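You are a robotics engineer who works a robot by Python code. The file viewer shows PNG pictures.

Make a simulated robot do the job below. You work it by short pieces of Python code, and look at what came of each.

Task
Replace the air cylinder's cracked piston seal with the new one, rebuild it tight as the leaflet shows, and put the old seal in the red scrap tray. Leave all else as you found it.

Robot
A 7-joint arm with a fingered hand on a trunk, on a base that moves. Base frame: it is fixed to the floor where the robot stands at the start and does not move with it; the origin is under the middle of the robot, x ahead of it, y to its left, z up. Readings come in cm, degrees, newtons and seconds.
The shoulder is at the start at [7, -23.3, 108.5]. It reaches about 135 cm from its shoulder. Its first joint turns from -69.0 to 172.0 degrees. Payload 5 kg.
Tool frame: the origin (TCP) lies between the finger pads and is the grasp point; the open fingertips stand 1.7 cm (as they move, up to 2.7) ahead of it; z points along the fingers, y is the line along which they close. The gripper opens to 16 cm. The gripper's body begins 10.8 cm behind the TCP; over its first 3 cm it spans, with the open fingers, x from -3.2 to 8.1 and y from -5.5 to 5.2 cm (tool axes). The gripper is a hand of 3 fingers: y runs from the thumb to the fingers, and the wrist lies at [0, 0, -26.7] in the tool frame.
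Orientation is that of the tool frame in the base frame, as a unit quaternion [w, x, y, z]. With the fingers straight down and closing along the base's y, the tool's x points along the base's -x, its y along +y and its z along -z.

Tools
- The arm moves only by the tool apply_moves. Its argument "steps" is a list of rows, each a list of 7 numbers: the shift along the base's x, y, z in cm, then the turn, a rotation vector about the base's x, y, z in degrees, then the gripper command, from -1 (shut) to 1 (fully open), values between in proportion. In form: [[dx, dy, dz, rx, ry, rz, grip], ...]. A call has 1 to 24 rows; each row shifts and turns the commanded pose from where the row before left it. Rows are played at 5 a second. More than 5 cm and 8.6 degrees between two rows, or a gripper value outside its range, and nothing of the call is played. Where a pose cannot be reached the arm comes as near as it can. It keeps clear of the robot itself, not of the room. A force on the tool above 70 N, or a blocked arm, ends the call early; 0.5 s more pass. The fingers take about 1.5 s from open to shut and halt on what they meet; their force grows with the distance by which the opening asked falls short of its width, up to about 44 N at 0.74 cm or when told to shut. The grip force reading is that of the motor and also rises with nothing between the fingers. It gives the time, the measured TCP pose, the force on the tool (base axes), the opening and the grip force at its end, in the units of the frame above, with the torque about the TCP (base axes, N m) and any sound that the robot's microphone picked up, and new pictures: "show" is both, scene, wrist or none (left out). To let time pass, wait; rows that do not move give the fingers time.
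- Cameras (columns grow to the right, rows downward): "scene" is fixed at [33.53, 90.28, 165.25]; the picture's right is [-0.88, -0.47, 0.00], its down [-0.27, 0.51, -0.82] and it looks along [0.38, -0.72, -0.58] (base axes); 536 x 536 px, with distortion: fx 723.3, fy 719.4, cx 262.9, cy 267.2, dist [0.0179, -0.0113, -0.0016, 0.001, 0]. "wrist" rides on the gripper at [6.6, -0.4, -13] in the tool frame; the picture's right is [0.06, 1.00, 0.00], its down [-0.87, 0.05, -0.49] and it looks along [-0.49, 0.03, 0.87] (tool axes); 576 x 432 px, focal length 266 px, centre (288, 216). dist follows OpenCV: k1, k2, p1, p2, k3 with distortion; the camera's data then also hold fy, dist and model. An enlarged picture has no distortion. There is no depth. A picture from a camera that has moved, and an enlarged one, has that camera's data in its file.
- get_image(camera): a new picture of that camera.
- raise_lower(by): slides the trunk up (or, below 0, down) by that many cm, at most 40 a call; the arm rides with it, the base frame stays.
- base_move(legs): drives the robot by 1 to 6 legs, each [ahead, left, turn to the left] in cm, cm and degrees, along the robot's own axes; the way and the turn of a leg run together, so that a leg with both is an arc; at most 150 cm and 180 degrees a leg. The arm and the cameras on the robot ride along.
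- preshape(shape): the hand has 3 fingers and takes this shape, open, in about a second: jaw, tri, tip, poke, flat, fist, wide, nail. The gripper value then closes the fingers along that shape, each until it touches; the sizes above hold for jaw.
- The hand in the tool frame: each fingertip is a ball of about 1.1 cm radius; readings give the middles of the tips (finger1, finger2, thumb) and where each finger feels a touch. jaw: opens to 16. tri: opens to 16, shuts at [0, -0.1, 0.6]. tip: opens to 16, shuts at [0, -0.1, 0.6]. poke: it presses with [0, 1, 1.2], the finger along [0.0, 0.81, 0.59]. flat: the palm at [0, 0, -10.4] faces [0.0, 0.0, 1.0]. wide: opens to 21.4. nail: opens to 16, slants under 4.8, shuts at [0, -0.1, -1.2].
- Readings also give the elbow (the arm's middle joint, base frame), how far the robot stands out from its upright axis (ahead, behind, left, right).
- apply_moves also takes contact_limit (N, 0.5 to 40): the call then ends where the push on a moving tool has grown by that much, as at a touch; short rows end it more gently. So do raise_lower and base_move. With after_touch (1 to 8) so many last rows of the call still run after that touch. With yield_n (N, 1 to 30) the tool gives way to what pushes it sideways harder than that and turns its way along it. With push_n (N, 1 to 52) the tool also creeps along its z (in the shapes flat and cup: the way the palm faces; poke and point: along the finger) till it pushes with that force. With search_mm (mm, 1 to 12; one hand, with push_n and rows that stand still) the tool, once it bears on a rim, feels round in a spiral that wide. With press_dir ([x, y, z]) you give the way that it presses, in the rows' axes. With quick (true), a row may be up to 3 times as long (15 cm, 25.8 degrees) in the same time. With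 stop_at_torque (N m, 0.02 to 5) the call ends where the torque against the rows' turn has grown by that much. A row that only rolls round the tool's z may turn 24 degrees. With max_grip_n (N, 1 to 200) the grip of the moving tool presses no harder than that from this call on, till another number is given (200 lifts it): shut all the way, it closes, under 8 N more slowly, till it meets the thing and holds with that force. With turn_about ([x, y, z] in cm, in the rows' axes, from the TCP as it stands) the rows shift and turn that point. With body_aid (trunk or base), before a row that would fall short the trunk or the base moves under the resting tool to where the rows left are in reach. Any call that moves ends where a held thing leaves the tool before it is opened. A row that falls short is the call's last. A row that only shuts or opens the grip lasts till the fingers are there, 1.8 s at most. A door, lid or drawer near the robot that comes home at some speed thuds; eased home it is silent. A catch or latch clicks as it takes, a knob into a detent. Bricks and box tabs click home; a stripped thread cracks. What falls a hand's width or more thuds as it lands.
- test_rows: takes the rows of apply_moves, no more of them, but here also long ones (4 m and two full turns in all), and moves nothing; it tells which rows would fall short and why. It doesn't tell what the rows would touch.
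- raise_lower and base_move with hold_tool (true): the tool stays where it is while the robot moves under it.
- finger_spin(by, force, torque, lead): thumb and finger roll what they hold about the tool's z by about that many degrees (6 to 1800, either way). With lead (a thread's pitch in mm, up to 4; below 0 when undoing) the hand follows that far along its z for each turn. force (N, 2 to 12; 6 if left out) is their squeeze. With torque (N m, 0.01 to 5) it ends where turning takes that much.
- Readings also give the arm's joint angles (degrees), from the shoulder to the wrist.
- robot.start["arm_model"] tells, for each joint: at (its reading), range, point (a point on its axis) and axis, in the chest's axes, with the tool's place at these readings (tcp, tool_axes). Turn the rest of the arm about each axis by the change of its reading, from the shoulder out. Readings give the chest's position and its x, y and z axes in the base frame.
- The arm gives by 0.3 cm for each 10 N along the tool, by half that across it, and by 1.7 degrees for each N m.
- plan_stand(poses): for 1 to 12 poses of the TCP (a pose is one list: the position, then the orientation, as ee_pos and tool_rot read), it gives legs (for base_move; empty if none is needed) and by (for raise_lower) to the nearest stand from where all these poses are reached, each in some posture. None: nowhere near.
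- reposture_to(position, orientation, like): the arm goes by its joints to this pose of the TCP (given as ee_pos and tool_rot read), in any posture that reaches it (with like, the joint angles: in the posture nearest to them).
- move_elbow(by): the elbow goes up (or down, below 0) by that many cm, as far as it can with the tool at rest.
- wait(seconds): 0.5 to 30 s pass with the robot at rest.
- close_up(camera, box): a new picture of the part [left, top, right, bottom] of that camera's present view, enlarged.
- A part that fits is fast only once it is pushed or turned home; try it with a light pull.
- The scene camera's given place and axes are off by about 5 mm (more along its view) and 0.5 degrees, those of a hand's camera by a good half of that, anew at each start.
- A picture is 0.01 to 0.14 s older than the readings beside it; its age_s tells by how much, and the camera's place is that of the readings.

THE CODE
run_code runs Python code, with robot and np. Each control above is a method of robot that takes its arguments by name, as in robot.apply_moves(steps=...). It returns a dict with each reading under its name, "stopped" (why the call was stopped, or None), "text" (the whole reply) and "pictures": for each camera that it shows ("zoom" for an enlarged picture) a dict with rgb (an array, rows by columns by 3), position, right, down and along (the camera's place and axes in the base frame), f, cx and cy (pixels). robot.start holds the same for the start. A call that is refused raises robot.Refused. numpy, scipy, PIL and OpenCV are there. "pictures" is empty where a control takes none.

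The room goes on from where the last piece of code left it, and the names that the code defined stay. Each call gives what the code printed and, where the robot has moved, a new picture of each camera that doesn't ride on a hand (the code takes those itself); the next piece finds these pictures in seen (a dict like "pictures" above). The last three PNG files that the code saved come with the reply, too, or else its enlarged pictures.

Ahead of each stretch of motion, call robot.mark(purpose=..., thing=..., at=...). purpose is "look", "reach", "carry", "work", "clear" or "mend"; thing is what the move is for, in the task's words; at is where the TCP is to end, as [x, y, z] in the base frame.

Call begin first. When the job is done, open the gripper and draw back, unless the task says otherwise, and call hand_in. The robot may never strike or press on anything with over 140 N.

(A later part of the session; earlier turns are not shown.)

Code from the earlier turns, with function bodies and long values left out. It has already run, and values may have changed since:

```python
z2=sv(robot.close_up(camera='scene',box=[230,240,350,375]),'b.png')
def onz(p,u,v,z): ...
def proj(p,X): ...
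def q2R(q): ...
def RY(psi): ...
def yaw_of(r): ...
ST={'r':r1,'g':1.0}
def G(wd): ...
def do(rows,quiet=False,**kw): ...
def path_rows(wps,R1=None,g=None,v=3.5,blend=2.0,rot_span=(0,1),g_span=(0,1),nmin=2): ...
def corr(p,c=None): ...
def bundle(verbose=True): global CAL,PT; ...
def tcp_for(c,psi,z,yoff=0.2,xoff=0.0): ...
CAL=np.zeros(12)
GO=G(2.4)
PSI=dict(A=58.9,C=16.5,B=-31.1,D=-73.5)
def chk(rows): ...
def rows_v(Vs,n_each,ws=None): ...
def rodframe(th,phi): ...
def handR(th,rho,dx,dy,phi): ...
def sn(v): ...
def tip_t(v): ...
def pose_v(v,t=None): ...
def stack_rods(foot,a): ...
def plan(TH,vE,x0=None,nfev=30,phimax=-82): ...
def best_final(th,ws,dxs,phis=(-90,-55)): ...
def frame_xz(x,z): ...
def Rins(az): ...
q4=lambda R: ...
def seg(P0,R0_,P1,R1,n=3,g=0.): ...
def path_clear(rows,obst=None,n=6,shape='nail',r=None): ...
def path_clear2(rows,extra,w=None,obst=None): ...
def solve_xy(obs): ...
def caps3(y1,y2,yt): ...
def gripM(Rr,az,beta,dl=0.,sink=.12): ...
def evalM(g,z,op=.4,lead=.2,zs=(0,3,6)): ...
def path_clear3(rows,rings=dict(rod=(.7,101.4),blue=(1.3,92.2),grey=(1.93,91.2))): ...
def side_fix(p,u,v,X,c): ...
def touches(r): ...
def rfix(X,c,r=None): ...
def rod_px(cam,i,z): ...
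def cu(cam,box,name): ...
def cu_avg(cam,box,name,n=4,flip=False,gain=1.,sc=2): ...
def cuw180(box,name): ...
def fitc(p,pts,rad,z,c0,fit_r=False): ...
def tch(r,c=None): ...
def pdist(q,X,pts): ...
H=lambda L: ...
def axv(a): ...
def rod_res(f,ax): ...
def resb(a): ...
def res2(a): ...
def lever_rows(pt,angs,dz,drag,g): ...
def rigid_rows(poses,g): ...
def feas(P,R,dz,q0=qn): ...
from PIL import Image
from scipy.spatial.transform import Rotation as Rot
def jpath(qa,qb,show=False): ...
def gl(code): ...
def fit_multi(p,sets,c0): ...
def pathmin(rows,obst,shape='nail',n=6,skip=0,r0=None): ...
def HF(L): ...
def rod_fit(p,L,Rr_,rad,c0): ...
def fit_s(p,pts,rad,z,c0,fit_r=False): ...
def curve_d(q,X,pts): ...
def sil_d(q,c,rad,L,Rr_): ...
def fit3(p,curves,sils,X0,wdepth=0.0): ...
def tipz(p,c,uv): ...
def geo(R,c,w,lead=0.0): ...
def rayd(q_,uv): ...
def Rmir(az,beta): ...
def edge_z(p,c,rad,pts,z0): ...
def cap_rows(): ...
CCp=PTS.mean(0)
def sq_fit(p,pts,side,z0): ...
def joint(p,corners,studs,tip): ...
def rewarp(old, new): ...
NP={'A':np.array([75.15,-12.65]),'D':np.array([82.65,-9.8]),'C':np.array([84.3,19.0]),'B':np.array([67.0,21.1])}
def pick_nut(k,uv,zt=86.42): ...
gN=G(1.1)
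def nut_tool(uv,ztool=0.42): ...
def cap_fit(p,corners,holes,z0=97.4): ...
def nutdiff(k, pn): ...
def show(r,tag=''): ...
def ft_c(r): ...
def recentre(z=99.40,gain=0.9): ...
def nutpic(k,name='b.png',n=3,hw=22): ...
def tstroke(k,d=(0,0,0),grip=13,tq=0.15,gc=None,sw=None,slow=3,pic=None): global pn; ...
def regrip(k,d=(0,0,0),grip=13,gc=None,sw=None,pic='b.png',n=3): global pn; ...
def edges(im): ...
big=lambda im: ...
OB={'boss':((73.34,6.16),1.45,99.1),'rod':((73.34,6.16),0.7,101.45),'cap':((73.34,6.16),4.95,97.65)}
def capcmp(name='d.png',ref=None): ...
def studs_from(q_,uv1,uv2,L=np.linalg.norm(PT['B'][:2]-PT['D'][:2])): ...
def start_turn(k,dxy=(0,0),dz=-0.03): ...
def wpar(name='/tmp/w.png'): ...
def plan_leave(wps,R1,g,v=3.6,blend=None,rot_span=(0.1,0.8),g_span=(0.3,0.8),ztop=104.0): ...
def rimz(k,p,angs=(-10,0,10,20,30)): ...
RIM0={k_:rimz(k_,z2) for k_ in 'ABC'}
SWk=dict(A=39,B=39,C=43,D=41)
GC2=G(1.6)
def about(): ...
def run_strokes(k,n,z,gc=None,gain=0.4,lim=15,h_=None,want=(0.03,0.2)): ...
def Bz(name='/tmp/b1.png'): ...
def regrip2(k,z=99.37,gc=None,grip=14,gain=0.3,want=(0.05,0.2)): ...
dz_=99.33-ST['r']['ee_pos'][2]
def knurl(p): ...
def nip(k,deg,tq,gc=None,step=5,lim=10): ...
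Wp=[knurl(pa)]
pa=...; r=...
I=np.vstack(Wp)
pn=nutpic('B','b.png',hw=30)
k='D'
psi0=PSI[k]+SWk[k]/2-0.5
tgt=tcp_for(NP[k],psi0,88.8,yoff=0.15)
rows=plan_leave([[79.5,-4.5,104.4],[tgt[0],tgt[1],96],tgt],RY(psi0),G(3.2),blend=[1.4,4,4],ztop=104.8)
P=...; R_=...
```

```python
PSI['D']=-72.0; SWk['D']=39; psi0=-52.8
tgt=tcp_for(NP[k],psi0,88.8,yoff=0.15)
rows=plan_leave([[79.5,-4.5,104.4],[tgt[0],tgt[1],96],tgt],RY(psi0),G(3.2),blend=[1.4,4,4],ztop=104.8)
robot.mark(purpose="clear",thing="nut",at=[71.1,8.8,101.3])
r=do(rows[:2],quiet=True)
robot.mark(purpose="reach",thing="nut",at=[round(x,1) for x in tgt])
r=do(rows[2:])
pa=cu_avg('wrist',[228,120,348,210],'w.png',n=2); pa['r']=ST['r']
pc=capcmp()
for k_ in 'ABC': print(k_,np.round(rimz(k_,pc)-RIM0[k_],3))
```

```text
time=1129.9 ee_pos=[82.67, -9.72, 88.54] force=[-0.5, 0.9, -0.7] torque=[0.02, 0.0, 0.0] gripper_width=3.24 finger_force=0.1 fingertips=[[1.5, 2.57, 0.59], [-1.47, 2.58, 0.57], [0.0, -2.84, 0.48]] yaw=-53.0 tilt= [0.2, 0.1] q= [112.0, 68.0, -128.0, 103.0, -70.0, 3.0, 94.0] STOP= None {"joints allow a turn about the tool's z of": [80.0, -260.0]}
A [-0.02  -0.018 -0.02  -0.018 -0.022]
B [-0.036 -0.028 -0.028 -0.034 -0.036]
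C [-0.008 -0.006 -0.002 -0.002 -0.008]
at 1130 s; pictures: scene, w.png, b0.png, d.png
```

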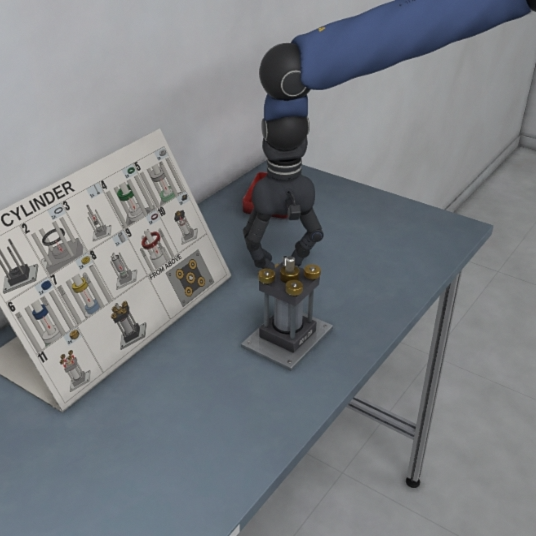

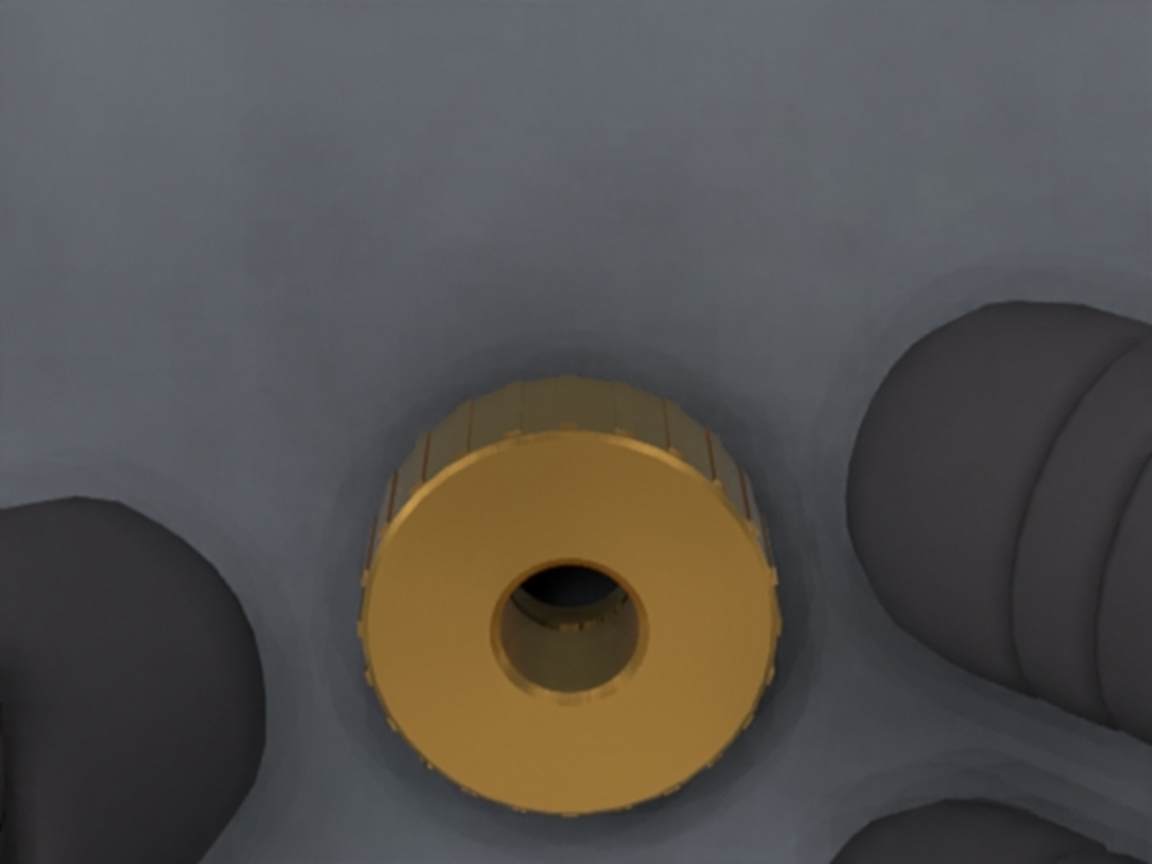

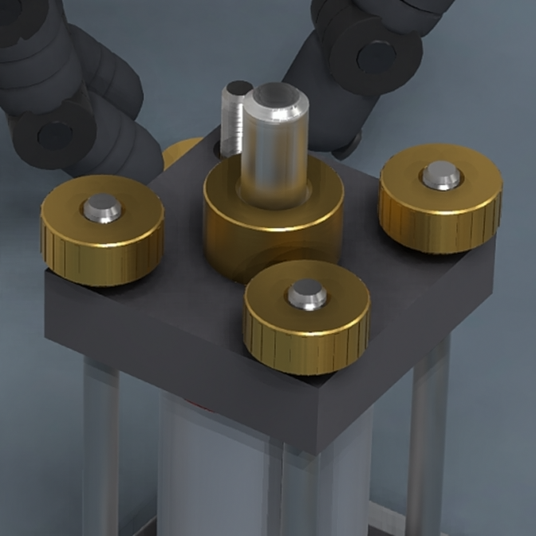

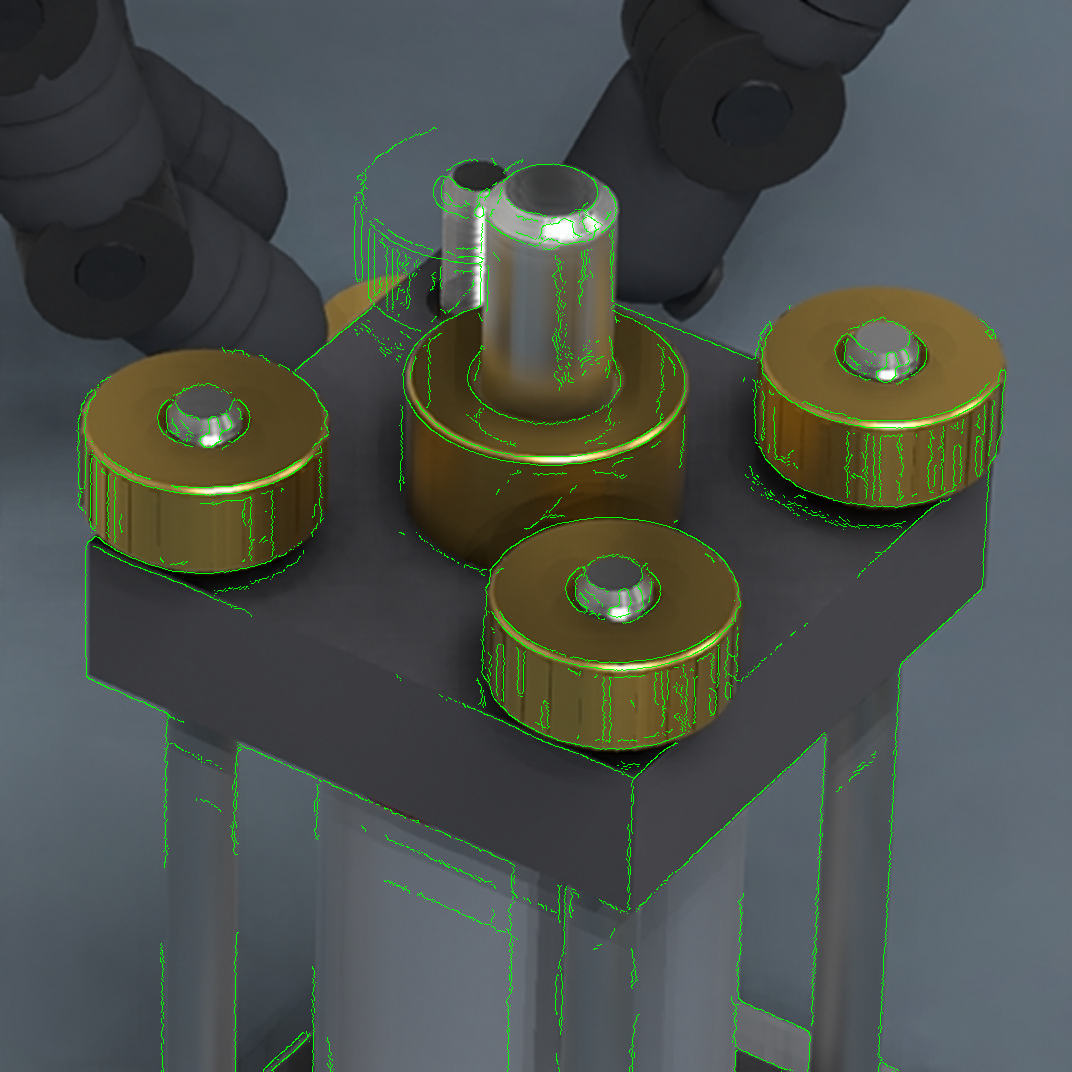

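```python
ST['r']=dict(ST['r']); ep=list(ST['r']['ee_pos']); 
q_=corr(pa); camz=q_['position'][2]; print(camz-12.82, ep)
# use the camera's own place for the offset, free of the reading's noise
X=onz(q_,*H([(569,631)])[0],camz-12.82-(88.66-86.42)); R_=q2R(ST['r']['tool_rot'])
ct_=R_.inv().apply(X-q_['position'])+np.array([6.6,-0.4,-13])+CAL[:3]; print('tool',np.round(ct_,2))
d=R_.apply([ct_[0]+0.02,ct_[1]-0.2,0]); d[2]=86.92-88.66; print(d)
robot.mark(purpose="reach",thing="nut",at=[round(x,1) for x in np.array(ep)+d])
g0=ST['g']
r=do([[d[0]*0.7,d[1]*0.7,d[2]*0.4,0,0,0,g0],[d[0]*0.3,d[1]*0.3,d[2]*0.35,0,0,0,G(2.8)],[0,0,d[2]*0.17,0,0,0,G(2.6)],[0,0,d[2]*0.08,0,0,0,G(2.6)]],contact_limit=2.5,quiet=True); show(r)
r=do([[0,0,0,0,0,0,gN]],max_grip_n=7.0,quiet=True); show(r)
robot.mark(purpose="carry",thing="nut",at=[round(PT[k][0],1),round(PT[k][1],1),99.8])
r=do([[0,0,0.3,0,0,0,gN],[0,0,0.7,0,0,0,gN]])
pa=cu_avg('wrist',[228,120,348,210],'w.png',n=2); pa['r']=ST['r']
```

```text
88.33172604310852 [82.67, -9.72, 88.54]
tool [-0.26  0.15  2.29]
[ 0.10825256 -0.22501482 -1.74      ]
 1131.7 [82.6, -10.08, 86.87] yaw -53.0 F [0.0, -0.2, -0.7] Tz 0.01 w 2.63 ff 0.1 c [0.07 0.18] R 2.66 stopped in row 4: the force on the tool chang 
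 1132.8 [82.6, -10.07, 86.87] yaw -53.0 F [0.9, -0.3, 0.2] Tz -0.01 w 1.67 ff 7.2 c [0.09 0.23] R 2.15  
time=1133.6 ee_pos=[82.66, -10.08, 87.91] force=[0.9, -0.1, -1.1] torque=[-0.03, -0.01, -0.02] gripper_width=1.67 finger_force=7.0 fingertips=[[1.54, 1.81, 0.56], [-1.49, 1.73, 0.54], [0.02, -1.92, 0.34]] yaw=-53.0 tilt= [0.4, -0.1] q= [111.0, 68.0, -128.0, 103.0, -70.0, 3.0, 93.0] STOP= None {'touch': [[1.03, 1.08, 0.64], [-0.79, 1.09, 0.65], [0.16, -1.08, 0.46]], "joints allow a turn about the tool's z of": [80.0, -260.0]}
at 1134 s; pictures: scene, w.png
```

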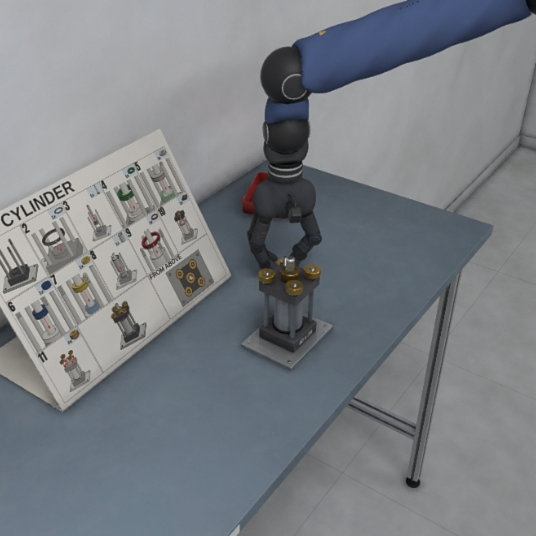

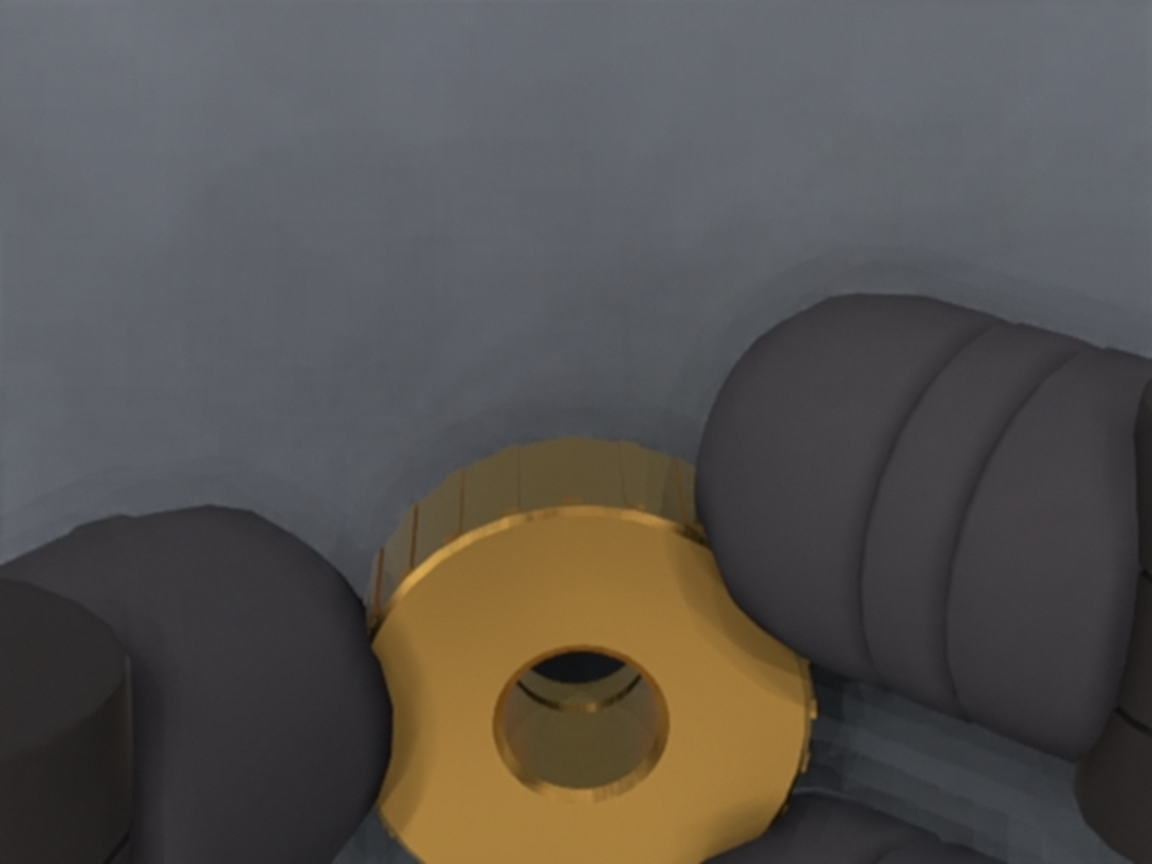

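```python
tgt=tcp_for(PT[k][:2]+np.array([0.05,0.04]),psi0,101.65,yoff=0.24,xoff=-0.05); print(tgt)
p0=np.array(ST['r']['ee_pos'])
rows=path_rows([[p0[0]-0.3,p0[1]+0.5,103.2],[tgt[0],tgt[1],103.2],tgt],R1=RY(psi0),v=2.6,blend=[6,1.2])
print(len(rows),chk(rows)); print(pathmin(rows,OB,shape='tip'))
P=p0.copy()
for row in rows:
    P=P+row[:3];c_=P+RY(psi0).apply([7.5,-0.4,-13]); print(np.round(c_[2],1),round(np.linalg.norm(c_[:2]-CCp),1),end=' | ')
robot.mark(purpose="carry",thing="nut",at=[round(x,1) for x in tgt])
r=do(rows)
pa=cu_avg('wrist',[168,60,408,240],'w.png',n=3); pa['r']=ST['r']
pn=nutpic('D','b.png',hw=30)
```

```text
[ 75.39707497   3.14781565 101.65      ]
15 True
rod=0.90@14(f1d) boss=1.13@14(f1n) studD=1.43@14(td) D=1.48@14(td) table=1.61@0(f1n) nutC=1.88@14(f1n)
101.9 11.4 | 103.3 11.3 | 105.0 11.3 | 107.0 11.2 | 109.2 11.1 | 111.6 10.9 | 113.9 10.1 | 115.5 8.2 | 116.2 5.9 | 116.2 3.6 | 116.2 1.6 | 116.2 1.4 | 116.2 2.8 | 115.6 3.9 | 114.6 3.9 | time=1137.2 ee_pos=[75.37, 3.26, 101.56] force=[0.5, 0.0, -0.9] torque=[0.01, -0.01, 0.04] gripper_width=1.67 finger_force=6.9 fingertips=[[1.54, 1.81, 0.56], [-1.49, 1.73, 0.54], [0.02, -1.92, 0.34]] yaw=-52.8 tilt= [-0.2, -0.1] q= [124.0, 64.0, -126.0, 121.0, -79.0, 9.0, 114.0] STOP= None {'touch': [[0.97, 1.14, 0.65], [-0.81, 1.07, 0.52], [0.15, -1.03, 0.53]], "joints allow a turn about the tool's z of": [60.0, -280.0]}
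at 1137 s; pictures: scene, w.png, b.png
```

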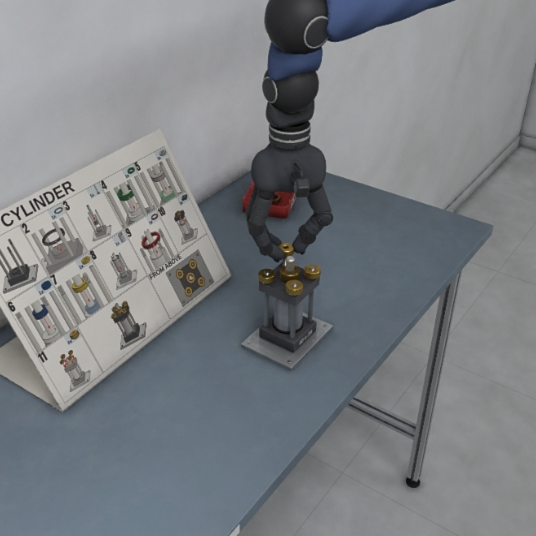

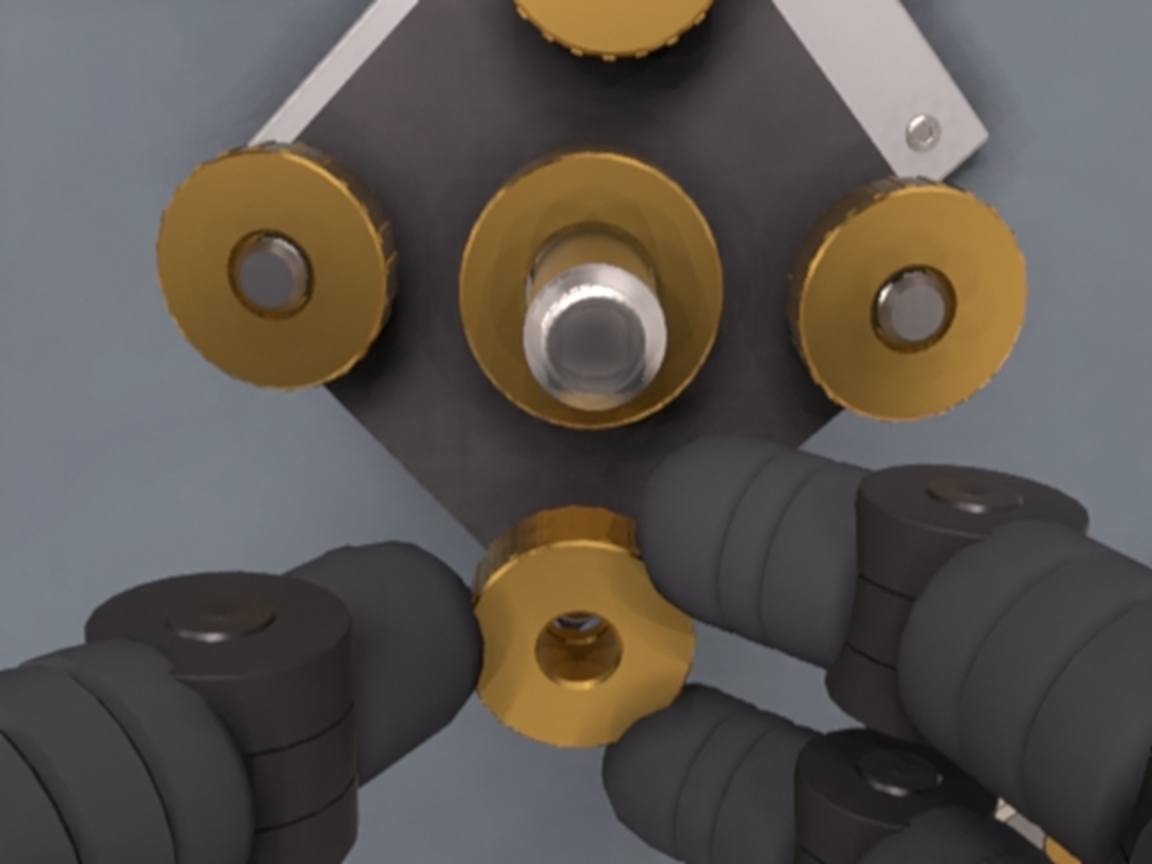

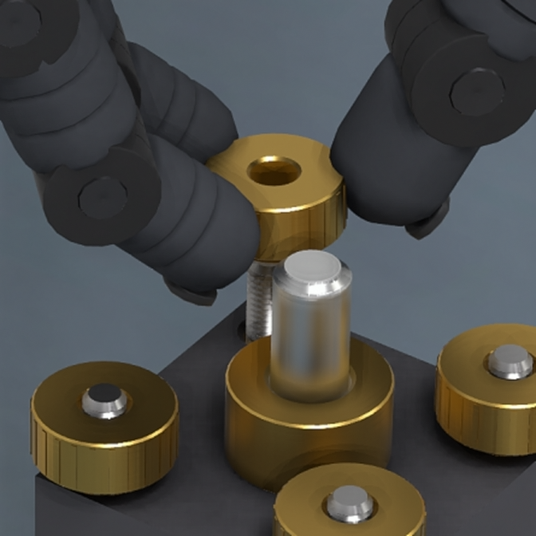

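```python
q_=corr(pa)
A_,C_=studs_from(q_,(270,274),(915,309)); print(np.round(A_,2),np.round(C_,2))
for z in (A_[2],98.82):
    A_=onz(q_,*H([(270,274)])[0],z); C_=onz(q_,*H([(915,309)])[0],z); c_=(A_+C_)/2; v=(C_-A_)[:2]/2; L=np.linalg.norm(v); v*=3.695/L
    print(round(z,2),'L',round(L,3),'D',np.round(c_[:2]+[v[1],-v[0]],2))
cz=q_['position'][2]
for dz in (13.15,13.25,13.35):
    X=onz(q_,*H([(578,650)])[0],cz-dz); print(dz,np.round(X,2))
qs=corr(pn)
print('scene stud',proj(qs,[*PT['D'][:2],99.1]),proj(qs,[*PT['D'][:2],101.1]),proj(qs,[*PT['D'][:2],98.3]), 'px/cm',qs['f']/np.linalg.norm(qs['position']-[*PT['D'][:2],101]))
```

```text
[70.37  4.   98.99] [76.24  8.48 98.99]
98.99 L 3.692 D [75.54  3.3 ]
98.82 L 3.733 D [75.57  3.28]
13.15 [ 75.41   3.42 101.1 ]
13.25 [ 75.45   3.38 101.  ]
13.35 [ 75.48   3.34 100.9 ]
scene stud [[268.82933957 255.38066217]] [[271.14195072 164.25046904]] [[267.91699214 291.33240348]] px/cm 55.165592754164045
at 1137 s; pictures: none, as the robot has not moved
```

```python
robot.mark(purpose="carry",thing="nut",at=[75.5,3.1,99.7])
r=do([[0.11,-0.07,-0.35,0,0,0,gN],[0,0,-0.45,0,0,0,gN],[0,0,-0.4,0,0,0,gN],[0,0,-0.3,0,0,0,gN],[0,0,-0.2,0,0,0,gN],[0,0,-0.15,0,0,0,gN],[0,0,-0.1,0,0,0,gN],[0,0,-0.1,0,0,0,gN],[0,0,-0.1,0,0,0,gN]],contact_limit=3)
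pa=cu_avg('wrist',[228,120,348,210],'w.png',n=2); pa['r']=ST['r']
pn=nutpic('D','b.png',hw=30)
```

```text
time=1139.6 ee_pos=[75.54, 3.07, 99.52] force=[1.1, -0.3, 0.9] torque=[0.04, -0.06, 0.0] gripper_width=1.73 finger_force=7.5 fingertips=[[1.54, 1.81, 0.56], [-1.43, 1.71, 0.63], [0.02, -1.92, 0.34]] yaw=-52.8 tilt= [-0.1, -0.1] q= [122.0, 64.0, -126.0, 121.0, -78.0, 8.0, 114.0] STOP= stopped in row 9: the force on the tool changed by as much as was asked; the commanded pose now lies on the row's line, as far along as the tool got {'touch': [[0.96, 1.09, 0.56], [-0.86, 1.15, 0.6], [0.13, -0.95, 0.29]], "joints allow a turn about the tool's z of": [60.0, -280.0], 'stopped in row 9': "the force on the tool changed by as much as was asked; the commanded pose now lies on the row's line, as far along as the tool got"}
at 1140 s; pictures: scene, w.png, b.png
```

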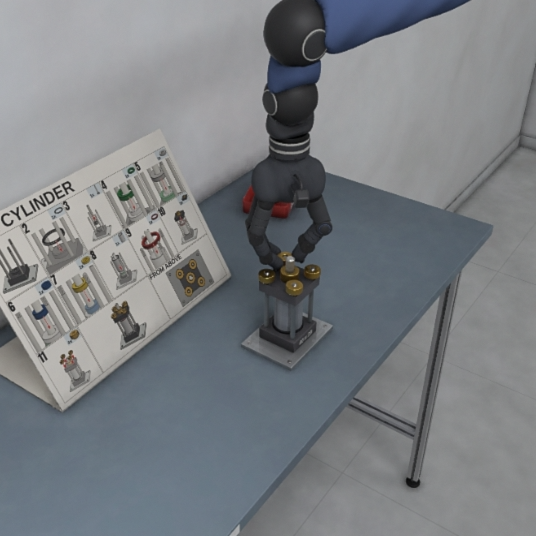

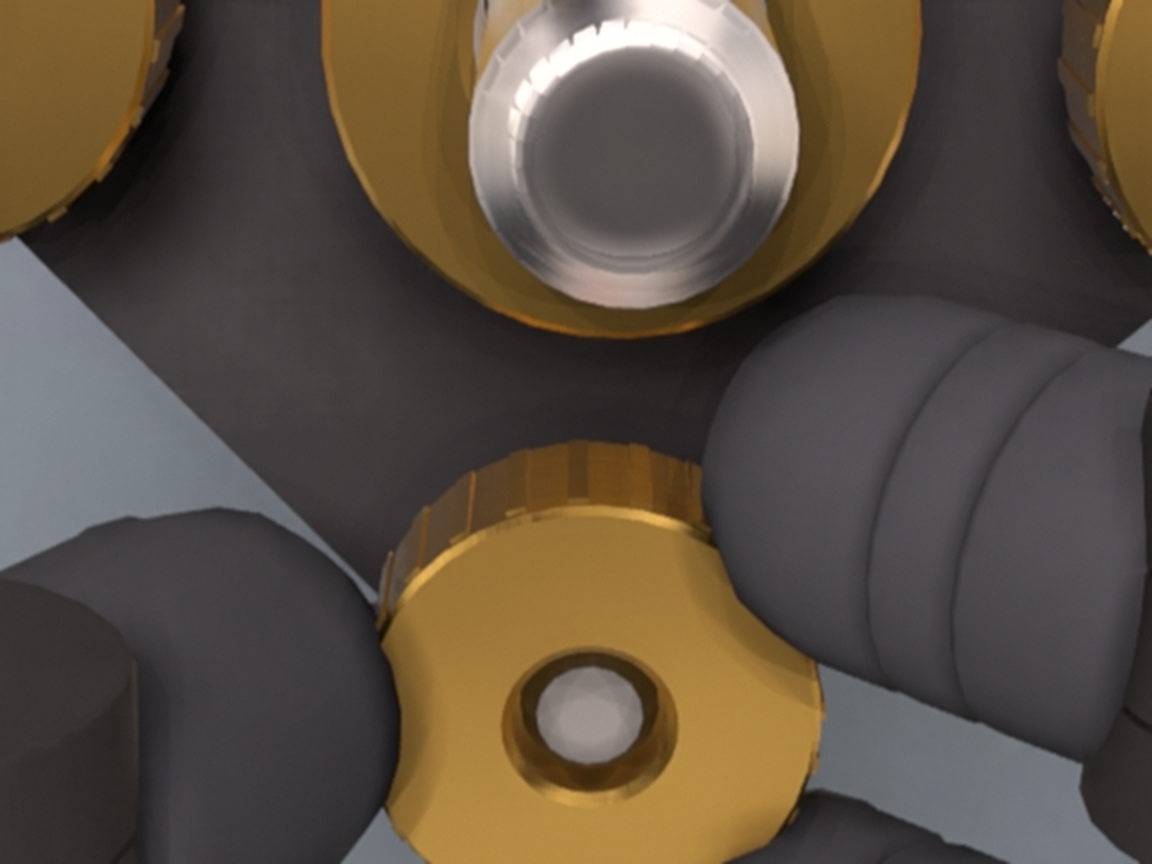

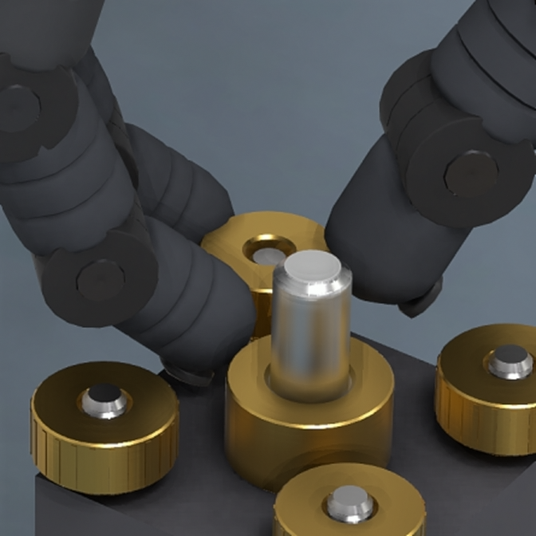

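```python
o=nutdiff('D',pn); print(np.round(o[0],3),np.round(o[1]-o[0],3))
robot.mark(purpose="work",thing="nut",at=[75.4,3.2,99.4])
a=(PSI['D']-SWk['D']/2)-yaw_of(ST['r'])
r=do([[0.02,0,-0.03,0,0,a*0.3,gN],[0,0,0,0,0,a*0.42,gN],[0,0,0,0,0,a*0.28,gN]],max_grip_n=10,quiet=True,turn_about=about(),contact_limit=15); show(r)
def Dz(name='/tmp/b1.png',pr=False):
    global pn
    pn=nutpic('D',name,hw=30,n=1); o=nutdiff('D',pn); d=o[1]-o[0]
    if pr: print(np.round(d,3))
    return np.round(np.nanmedian(d),3)
print('   dz',Dz(pr=True))
h=99.19
for i in range(3):
    r=run_strokes('D',1,99.45,gain=0.3,want=(0.0,0.2)); print('   dz',Dz(pr=True))
    if r['stopped'] or ft_c(r)[1]<1.98: break
```

```text
[98.828 98.826 98.834 98.826 98.82  98.82  98.824 98.834 98.83 ] [0.388 0.396 0.384 0.396 0.404 0.402 0.394 0.384 0.382]
 1140.7 [75.54, 3.24, 99.66] yaw -91.6 F [-2.1, -2.2, 0.8] Tz 0.01 w 1.62 ff 10.6 c [0.06 0.2 ] R 2.12  
[0.372 0.376 0.36  0.368 0.332 0.278 0.244 0.186 0.226]
   dz 0.332
d [-0.04  0.02 -0.08] 1142.8 [75.46, 3.23, 99.48] yaw -91.6 F [-1.5, -1.8, 0.7] Tz 0.02 w 1.77 ff 10.9 c [0.03 0.21] R 2.13  
[0.364 0.372 0.358 0.366 0.36  0.324 0.274 0.228 0.248]
   dz 0.358
d [-0.02 -0.01 -0.01] 1144.9 [75.39, 3.23, 99.58] yaw -91.3 F [0.0, 0.6, 0.5] Tz 0.03 w 1.77 ff 8.0 c [0.01 0.22] R 2.16  
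[0.35  0.356 0.34  0.344 0.326 0.278 0.234 0.178 0.224]
   dz 0.326
d [ 0.01 -0.   -0.05] 1146.9 [75.57, 3.22, 99.42] yaw -91.5 F [-1.6, 2.0, 0.4] Tz 0.08 w 1.82 ff 13.0 c [-0.    0.21] R 2.15  
[0.332 0.346 0.334 0.34  0.354 0.344 0.278 0.23  0.262]
   dz 0.334
at 1147 s; pictures: scene, x.png, b1.png
```

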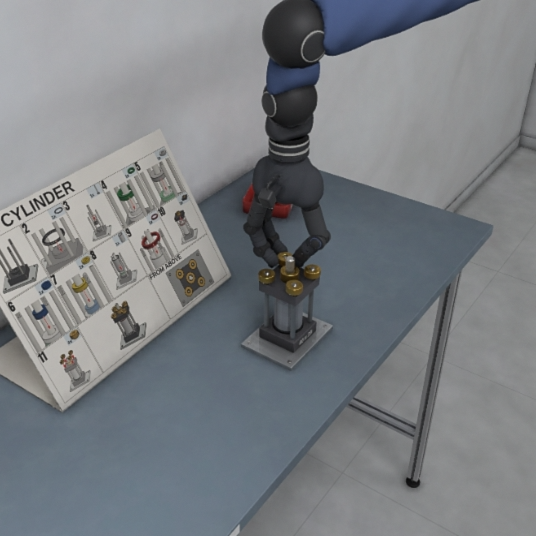

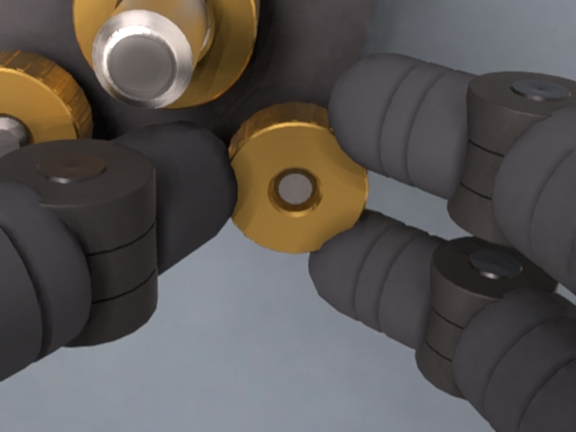

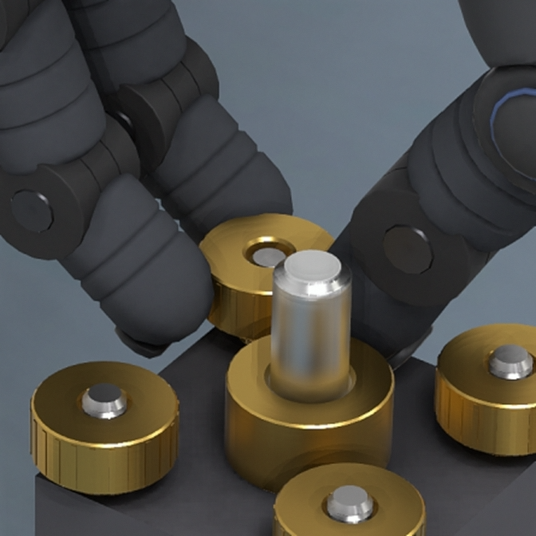

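```python
def Dz(name='/tmp/b1.png',pr=False):
    global pn
    pn=nutpic('D',name,hw=30,n=1); o=nutdiff('D',pn); d=o[1]-o[0]
    if pr: print(np.round(d,3))
    return np.round(np.nanmean(d[:3]),3)
last=0.337
for i in range(24):
    h=98.82+last
    r=run_strokes('D',1,99.40 if last>0.15 else 99.37,gain=0.3,want=(0.0,0.2)); dz=Dz(); print('   dz',dz)
    bad=r['stopped'] or ft_c(r)[1]<1.98 or not(dz<last+0.002) or abs(r['torque'][2])>0.12; last=dz
    if bad or dz<0.06: break
```

```text
d [-0.01 -0.02 -0.01] 1149.0 [75.39, 3.2, 99.44] yaw -91.6 F [-1.6, 0.5, -0.8] Tz 0.01 w 1.91 ff 9.0 c [0.09 0.19] R 2.14  
   dz 0.323
d [-0.    0.01 -0.02] 1151.1 [75.38, 3.21, 99.39] yaw -91.1 F [-2.9, 0.5, 0.6] Tz 0.05 w 1.79 ff 12.0 c [0.1 0.2] R 2.15  
   dz 0.309
d [0.   0.01 0.  ] 1153.1 [75.39, 3.23, 99.44] yaw -91.9 F [-2.4, 1.8, 1.1] Tz 0.04 w 1.83 ff 13.6 c [0.1 0.2] R 2.15  
   dz 0.294
d [-0.   -0.   -0.02] 1155.2 [75.4, 3.19, 99.42] yaw -91.5 F [-2.5, -0.9, 0.4] Tz -0.02 w 1.88 ff 13.0 c [0.1 0.2] R 2.15  
   dz 0.279
d [-0.02  0.02 -0.01] 1157.5 [75.4, 3.24, 99.5] yaw -91.2 F [-1.4, 2.6, 1.1] Tz 0.03 w 1.76 ff 9.4 c [-0.06  0.19] R 2.13  
   dz 0.269
d [-0.01 -0.04 -0.04] 1159.6 [75.33, 3.32, 99.53] yaw -91.6 F [-1.0, 1.5, 0.3] Tz 0.0 w 1.78 ff 13.2 c [0.07 0.24] R 2.18  
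   dz 0.256
d [ 0.01  0.   -0.05] 1161.7 [75.3, 3.34, 99.48] yaw -91.5 F [-1.0, 1.3, 0.4] Tz 0.01 w 1.81 ff 10.9 c [0.07 0.24] R 2.18  
   dz 0.245
d [-0.01 -0.01 -0.03] 1163.8 [75.29, 3.22, 99.32] yaw -91.8 F [-2.4, 0.9, 0.7] Tz 0.02 w 1.83 ff 12.7 c [0.06 0.24] R 2.19  
   dz 0.232
d [0.   0.01 0.03] 1165.9 [75.28, 3.19, 99.33] yaw -91.3 F [-0.6, -1.2, 0.0] Tz 0.05 w 1.83 ff 9.2 c [0.06 0.24] R 2.19  
   dz 0.217
d [0.01 0.01 0.03] 1168.0 [75.36, 3.36, 99.39] yaw -91.8 F [0.7, 0.3, 1.3] Tz 0.05 w 1.83 ff 13.2 c [0.06 0.28] R 2.16  
   dz 0.206
d [ 0.01 -0.01  0.  ] 1170.1 [75.35, 3.19, 99.41] yaw -91.5 F [-1.2, 1.3, 0.4] Tz 0.02 w 2.0 ff 13.3 c [-0.02  0.26] R 2.15  
   dz 0.19
d [ 0.01 -0.   -0.  ] 1172.2 [75.35, 3.17, 99.37] yaw -91.3 F [-0.7, 2.4, 0.6] Tz 0.08 w 1.89 ff 11.7 c [-0.05  0.27] R 2.16  
   dz 0.179
d [ 0.01 -0.01  0.01] 1174.3 [75.34, 3.23, 99.44] yaw -91.5 F [1.8, 1.1, 0.4] Tz 0.0 w 1.72 ff 6.7 c [-0.05  0.27] R 2.16  
   dz 0.168
d [-0.   -0.01 -0.02] 1176.4 [75.36, 3.13, 99.46] yaw -91.5 F [-0.6, 1.6, -0.3] Tz 0.02 w 1.91 ff 9.4 c [-0.03  0.26] R 2.15  
   dz 0.151
d [ 0.01 -0.   -0.02] 1178.5 [75.35, 3.14, 99.43] yaw -91.5 F [-2.0, -0.3, 0.4] Tz 0.05 w 1.77 ff 11.7 c [0.16 0.28] R 2.09  
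   dz 0.125
d [ 0.01  0.03 -0.02] 1180.6 [75.36, 3.14, 99.5] yaw -91.5 F [-1.8, -1.4, -0.1] Tz 0.02 w 1.67 ff 7.2 c [0.17 0.28] R 2.08  
   dz 0.123
d [ 0.    0.01 -0.05] 1182.7 [75.41, 3.31, 99.37] yaw -91.6 F [-0.1, -0.3, -0.1] Tz -0.02 w 1.25 ff 2.3 c [0.   0.22] R 2.02  
   dz 0.048
at 1183 s; pictures: scene, x.png, b1.png
```

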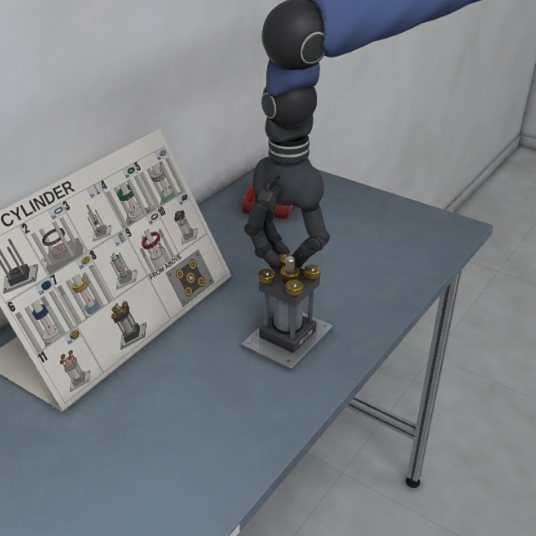

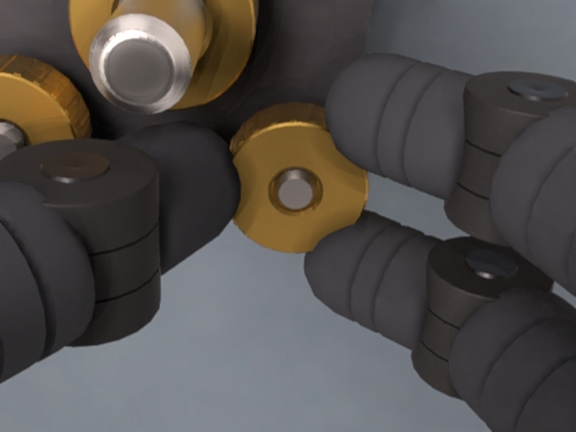

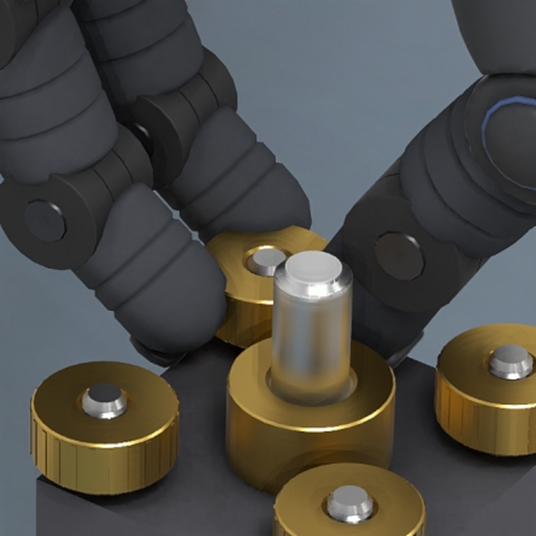

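```python
AD=(-6,-11,-16,-21)
RIM0['D']=rimz('D',z2,AD); print(RIM0['D'])
def Dz(name='/tmp/b1.png',pr=False):
    global pn
    pn=nutpic('D',name,hw=30,n=1); d=rimz('D',pn,AD)-RIM0['D']
    if pr: print(np.round(d,3))
    return np.round(np.median(d),3)
print(Dz(pr=True)); print(ST['r']['text'][:420])
for k_ in 'ABC': print(k_,np.round(rimz(k_,capcmp('/tmp/d.png') if k_=='A' else pc2)-RIM0[k_],3)) if False else None
pc=capcmp()
for k_ in 'ABC': print(k_,np.round(rimz(k_,pc)-RIM0[k_],3))
```

```text
[98.83  98.842 99.348 99.348]
[ 0.118  0.108 -0.392 -0.392]
-0.142
time: 1182.7
ee_pos: [75.41, 3.31, 99.37]
tool_rot: [-0.002, 0.717, 0.697, -0.004]
force: [-0.1, -0.3, -0.1]
torque: [-0.03, 0.0, -0.02]
gripper_width: 1.25
finger_force: 2.3
shape: tip
fingertips: [[1.55, 1.52, 0.48], [-1.54, 1.53, 0.57], [-0.01, -1.8, 0.43]]
touch: [[1.11, 1.22, 0.49], [-1.12, 1.0, 0.65], [0.02, -1.07, 0.42]]
joint angles: [120.1, 64.1, -124.2, 120.5, -78.4, 7.6, 152.5]
elbow: [49.41, -29.32, 143.9
A [-0.024 -0.018 -0.02  -0.018 -0.022]
B [-0.034 -0.028 -0.03  -0.032 -0.036]
C [-0.01  -0.008 -0.004 -0.002 -0.008]
at 1183 s; pictures: b1.png, b0.png, d.png
```

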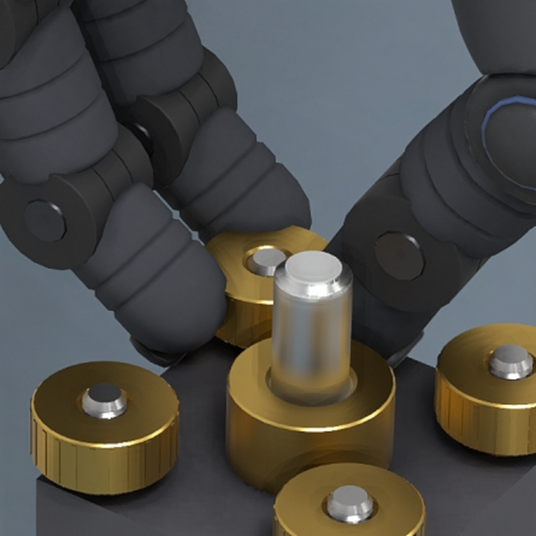

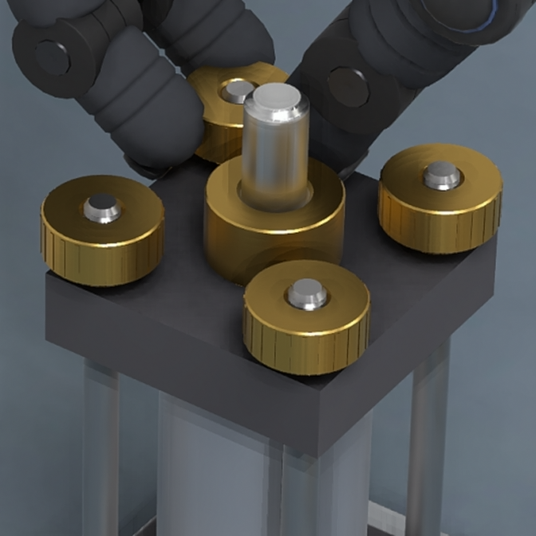

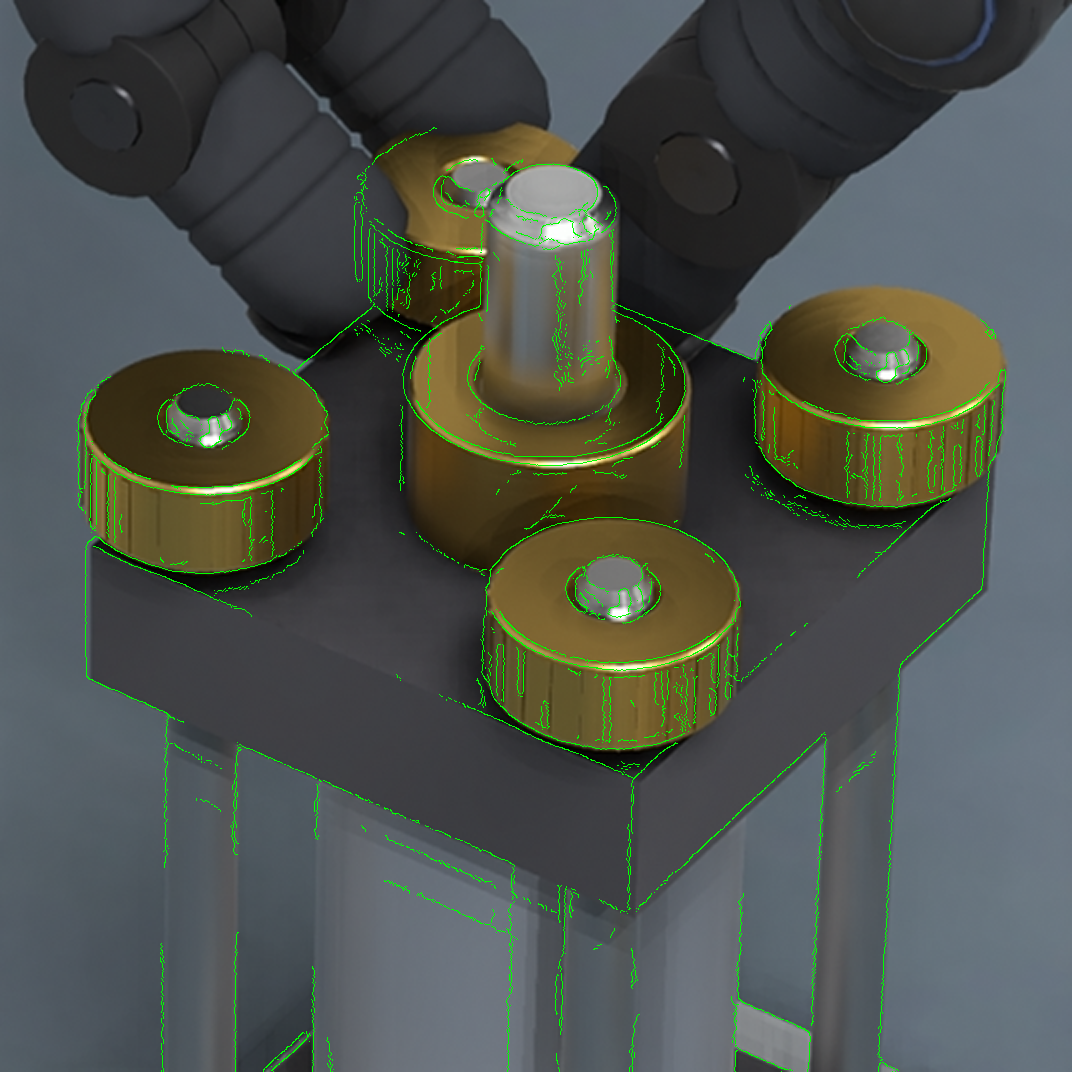

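```python
AD=(-2,-5,-8)
RIM0['D']=rimz('D',z2,AD); print(RIM0['D']); last=Dz(pr=True)
for i in range(11):
    h=98.82+last
    r=run_strokes('D',1,99.38,gain=0.3,want=(0.0,0.2)); dz=Dz(); print('   dz',dz)
    bad=r['stopped'] or ft_c(r)[1]<1.95 or not(dz<last+0.002) or abs(r['torque'][2])>0.11; last=dz
    if bad or dz<0.0: break
```

```text
[98.83  98.83  98.832]
[0.118 0.118 0.114]
d [-0.  0.  0.] 1183.3 [75.44, 3.27, 99.4] yaw -91.5 F [-0.1, -0.8, -0.1] Tz -0.03 w 1.88 ff 0.1 c [0.07 0.21] R 2.21 stopped in row 1: the force on the tool chang 
   dz 0.114
at 1183 s; pictures: scene, x.png, b1.png
```

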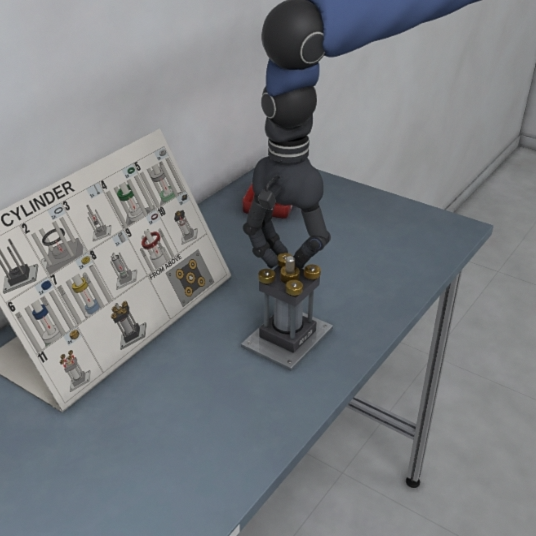

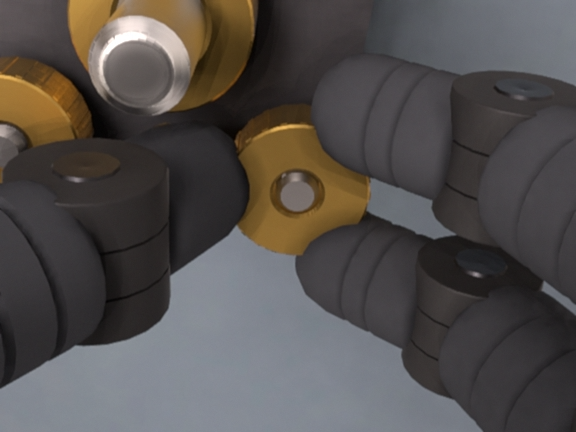

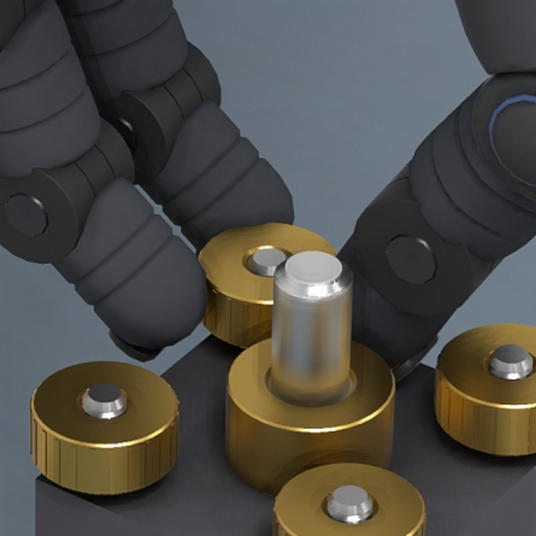

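```python
ST['g']=GC2
for i in range(11):
    h=98.82+last
    r=run_strokes('D',1,99.38,gain=0.3,want=(0.0,0.2)); dz=Dz(); print('   dz',dz)
    bad=r['stopped'] or ft_c(r)[1]<1.95 or not(dz<last+0.002) or abs(r['torque'][2])>0.11; last=dz
    if bad or dz<0.0: break
```

```text
d [-0.04 -0.   -0.01] 1185.4 [75.22, 3.21, 99.37] yaw -91.8 F [-5.9, -0.1, 9.6] Tz -0.01 w 1.37 ff 2.5 c [0.02 0.34] R 2.03  
   dz 0.11
d [ 0.03 -0.01  0.  ] 1187.6 [75.36, 3.31, 99.34] yaw -91.3 F [0.9, 1.1, 0.5] Tz 0.01 w 1.84 ff 13.5 c [0.05 0.32] R 2.13  
   dz 0.104
d [ 0.02 -0.01  0.02] 1189.7 [75.35, 3.3, 99.36] yaw -91.6 F [-0.5, 3.4, 0.7] Tz 0.05 w 1.66 ff 7.5 c [-0.01  0.29] R 2.10  
   dz 0.09
d [ 0.02 -0.01  0.01] 1191.8 [75.39, 3.29, 99.35] yaw -91.5 F [0.5, -1.5, 1.8] Tz 0.0 w 1.66 ff 7.1 c [0.08 0.25] R 2.07  
   dz 0.082
d [ 0.02 -0.02  0.01] 1194.0 [75.39, 3.3, 99.31] yaw -91.3 F [-2.3, 2.3, 1.1] Tz 0.01 w 1.71 ff 8.2 c [0.06 0.18] R 2.14  
   dz 0.078
d [-0.   -0.02  0.03] 1196.0 [75.44, 3.11, 99.41] yaw -91.8 F [-2.5, -0.5, 0.2] Tz 0.0 w 1.79 ff 12.1 c [0.  0.2] R 2.16  
   dz 0.064
d [-0.01  0.01 -0.01] 1198.2 [75.4, 3.11, 99.41] yaw -91.3 F [-0.9, 0.2, 0.2] Tz 0.0 w 1.38 ff 2.3 c [0.13 0.29] R 1.98  
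   dz 0.056
d [-0.01  0.03 -0.01] 1200.2 [75.38, 3.2, 99.33] yaw -91.5 F [-1.4, 2.5, 0.3] Tz 0.02 w 1.79 ff 12.9 c [-0.    0.32] R 2.12  
   dz 0.048
d [0.01 0.   0.02] 1202.3 [75.37, 3.18, 99.38] yaw -91.5 F [-2.0, 0.5, -0.5] Tz 0.02 w 1.9 ff 13.1 c [0.01 0.29] R 2.16  
   dz 0.036
d [-0. -0.  0.] 1204.4 [75.39, 3.17, 99.35] yaw -91.8 F [-0.5, 1.1, 1.0] Tz 0.02 w 1.82 ff 8.8 c [0.01 0.29] R 2.16  
   dz 0.02
d [-0.01  0.01  0.01] 1206.5 [75.33, 3.17, 99.41] yaw -91.3 F [-2.0, 2.0, -0.8] Tz 0.02 w 1.83 ff 13.0 c [0.12 0.25] R 2.13  
   dz 0.01
at 1207 s; pictures: scene, x.png, b1.png
```

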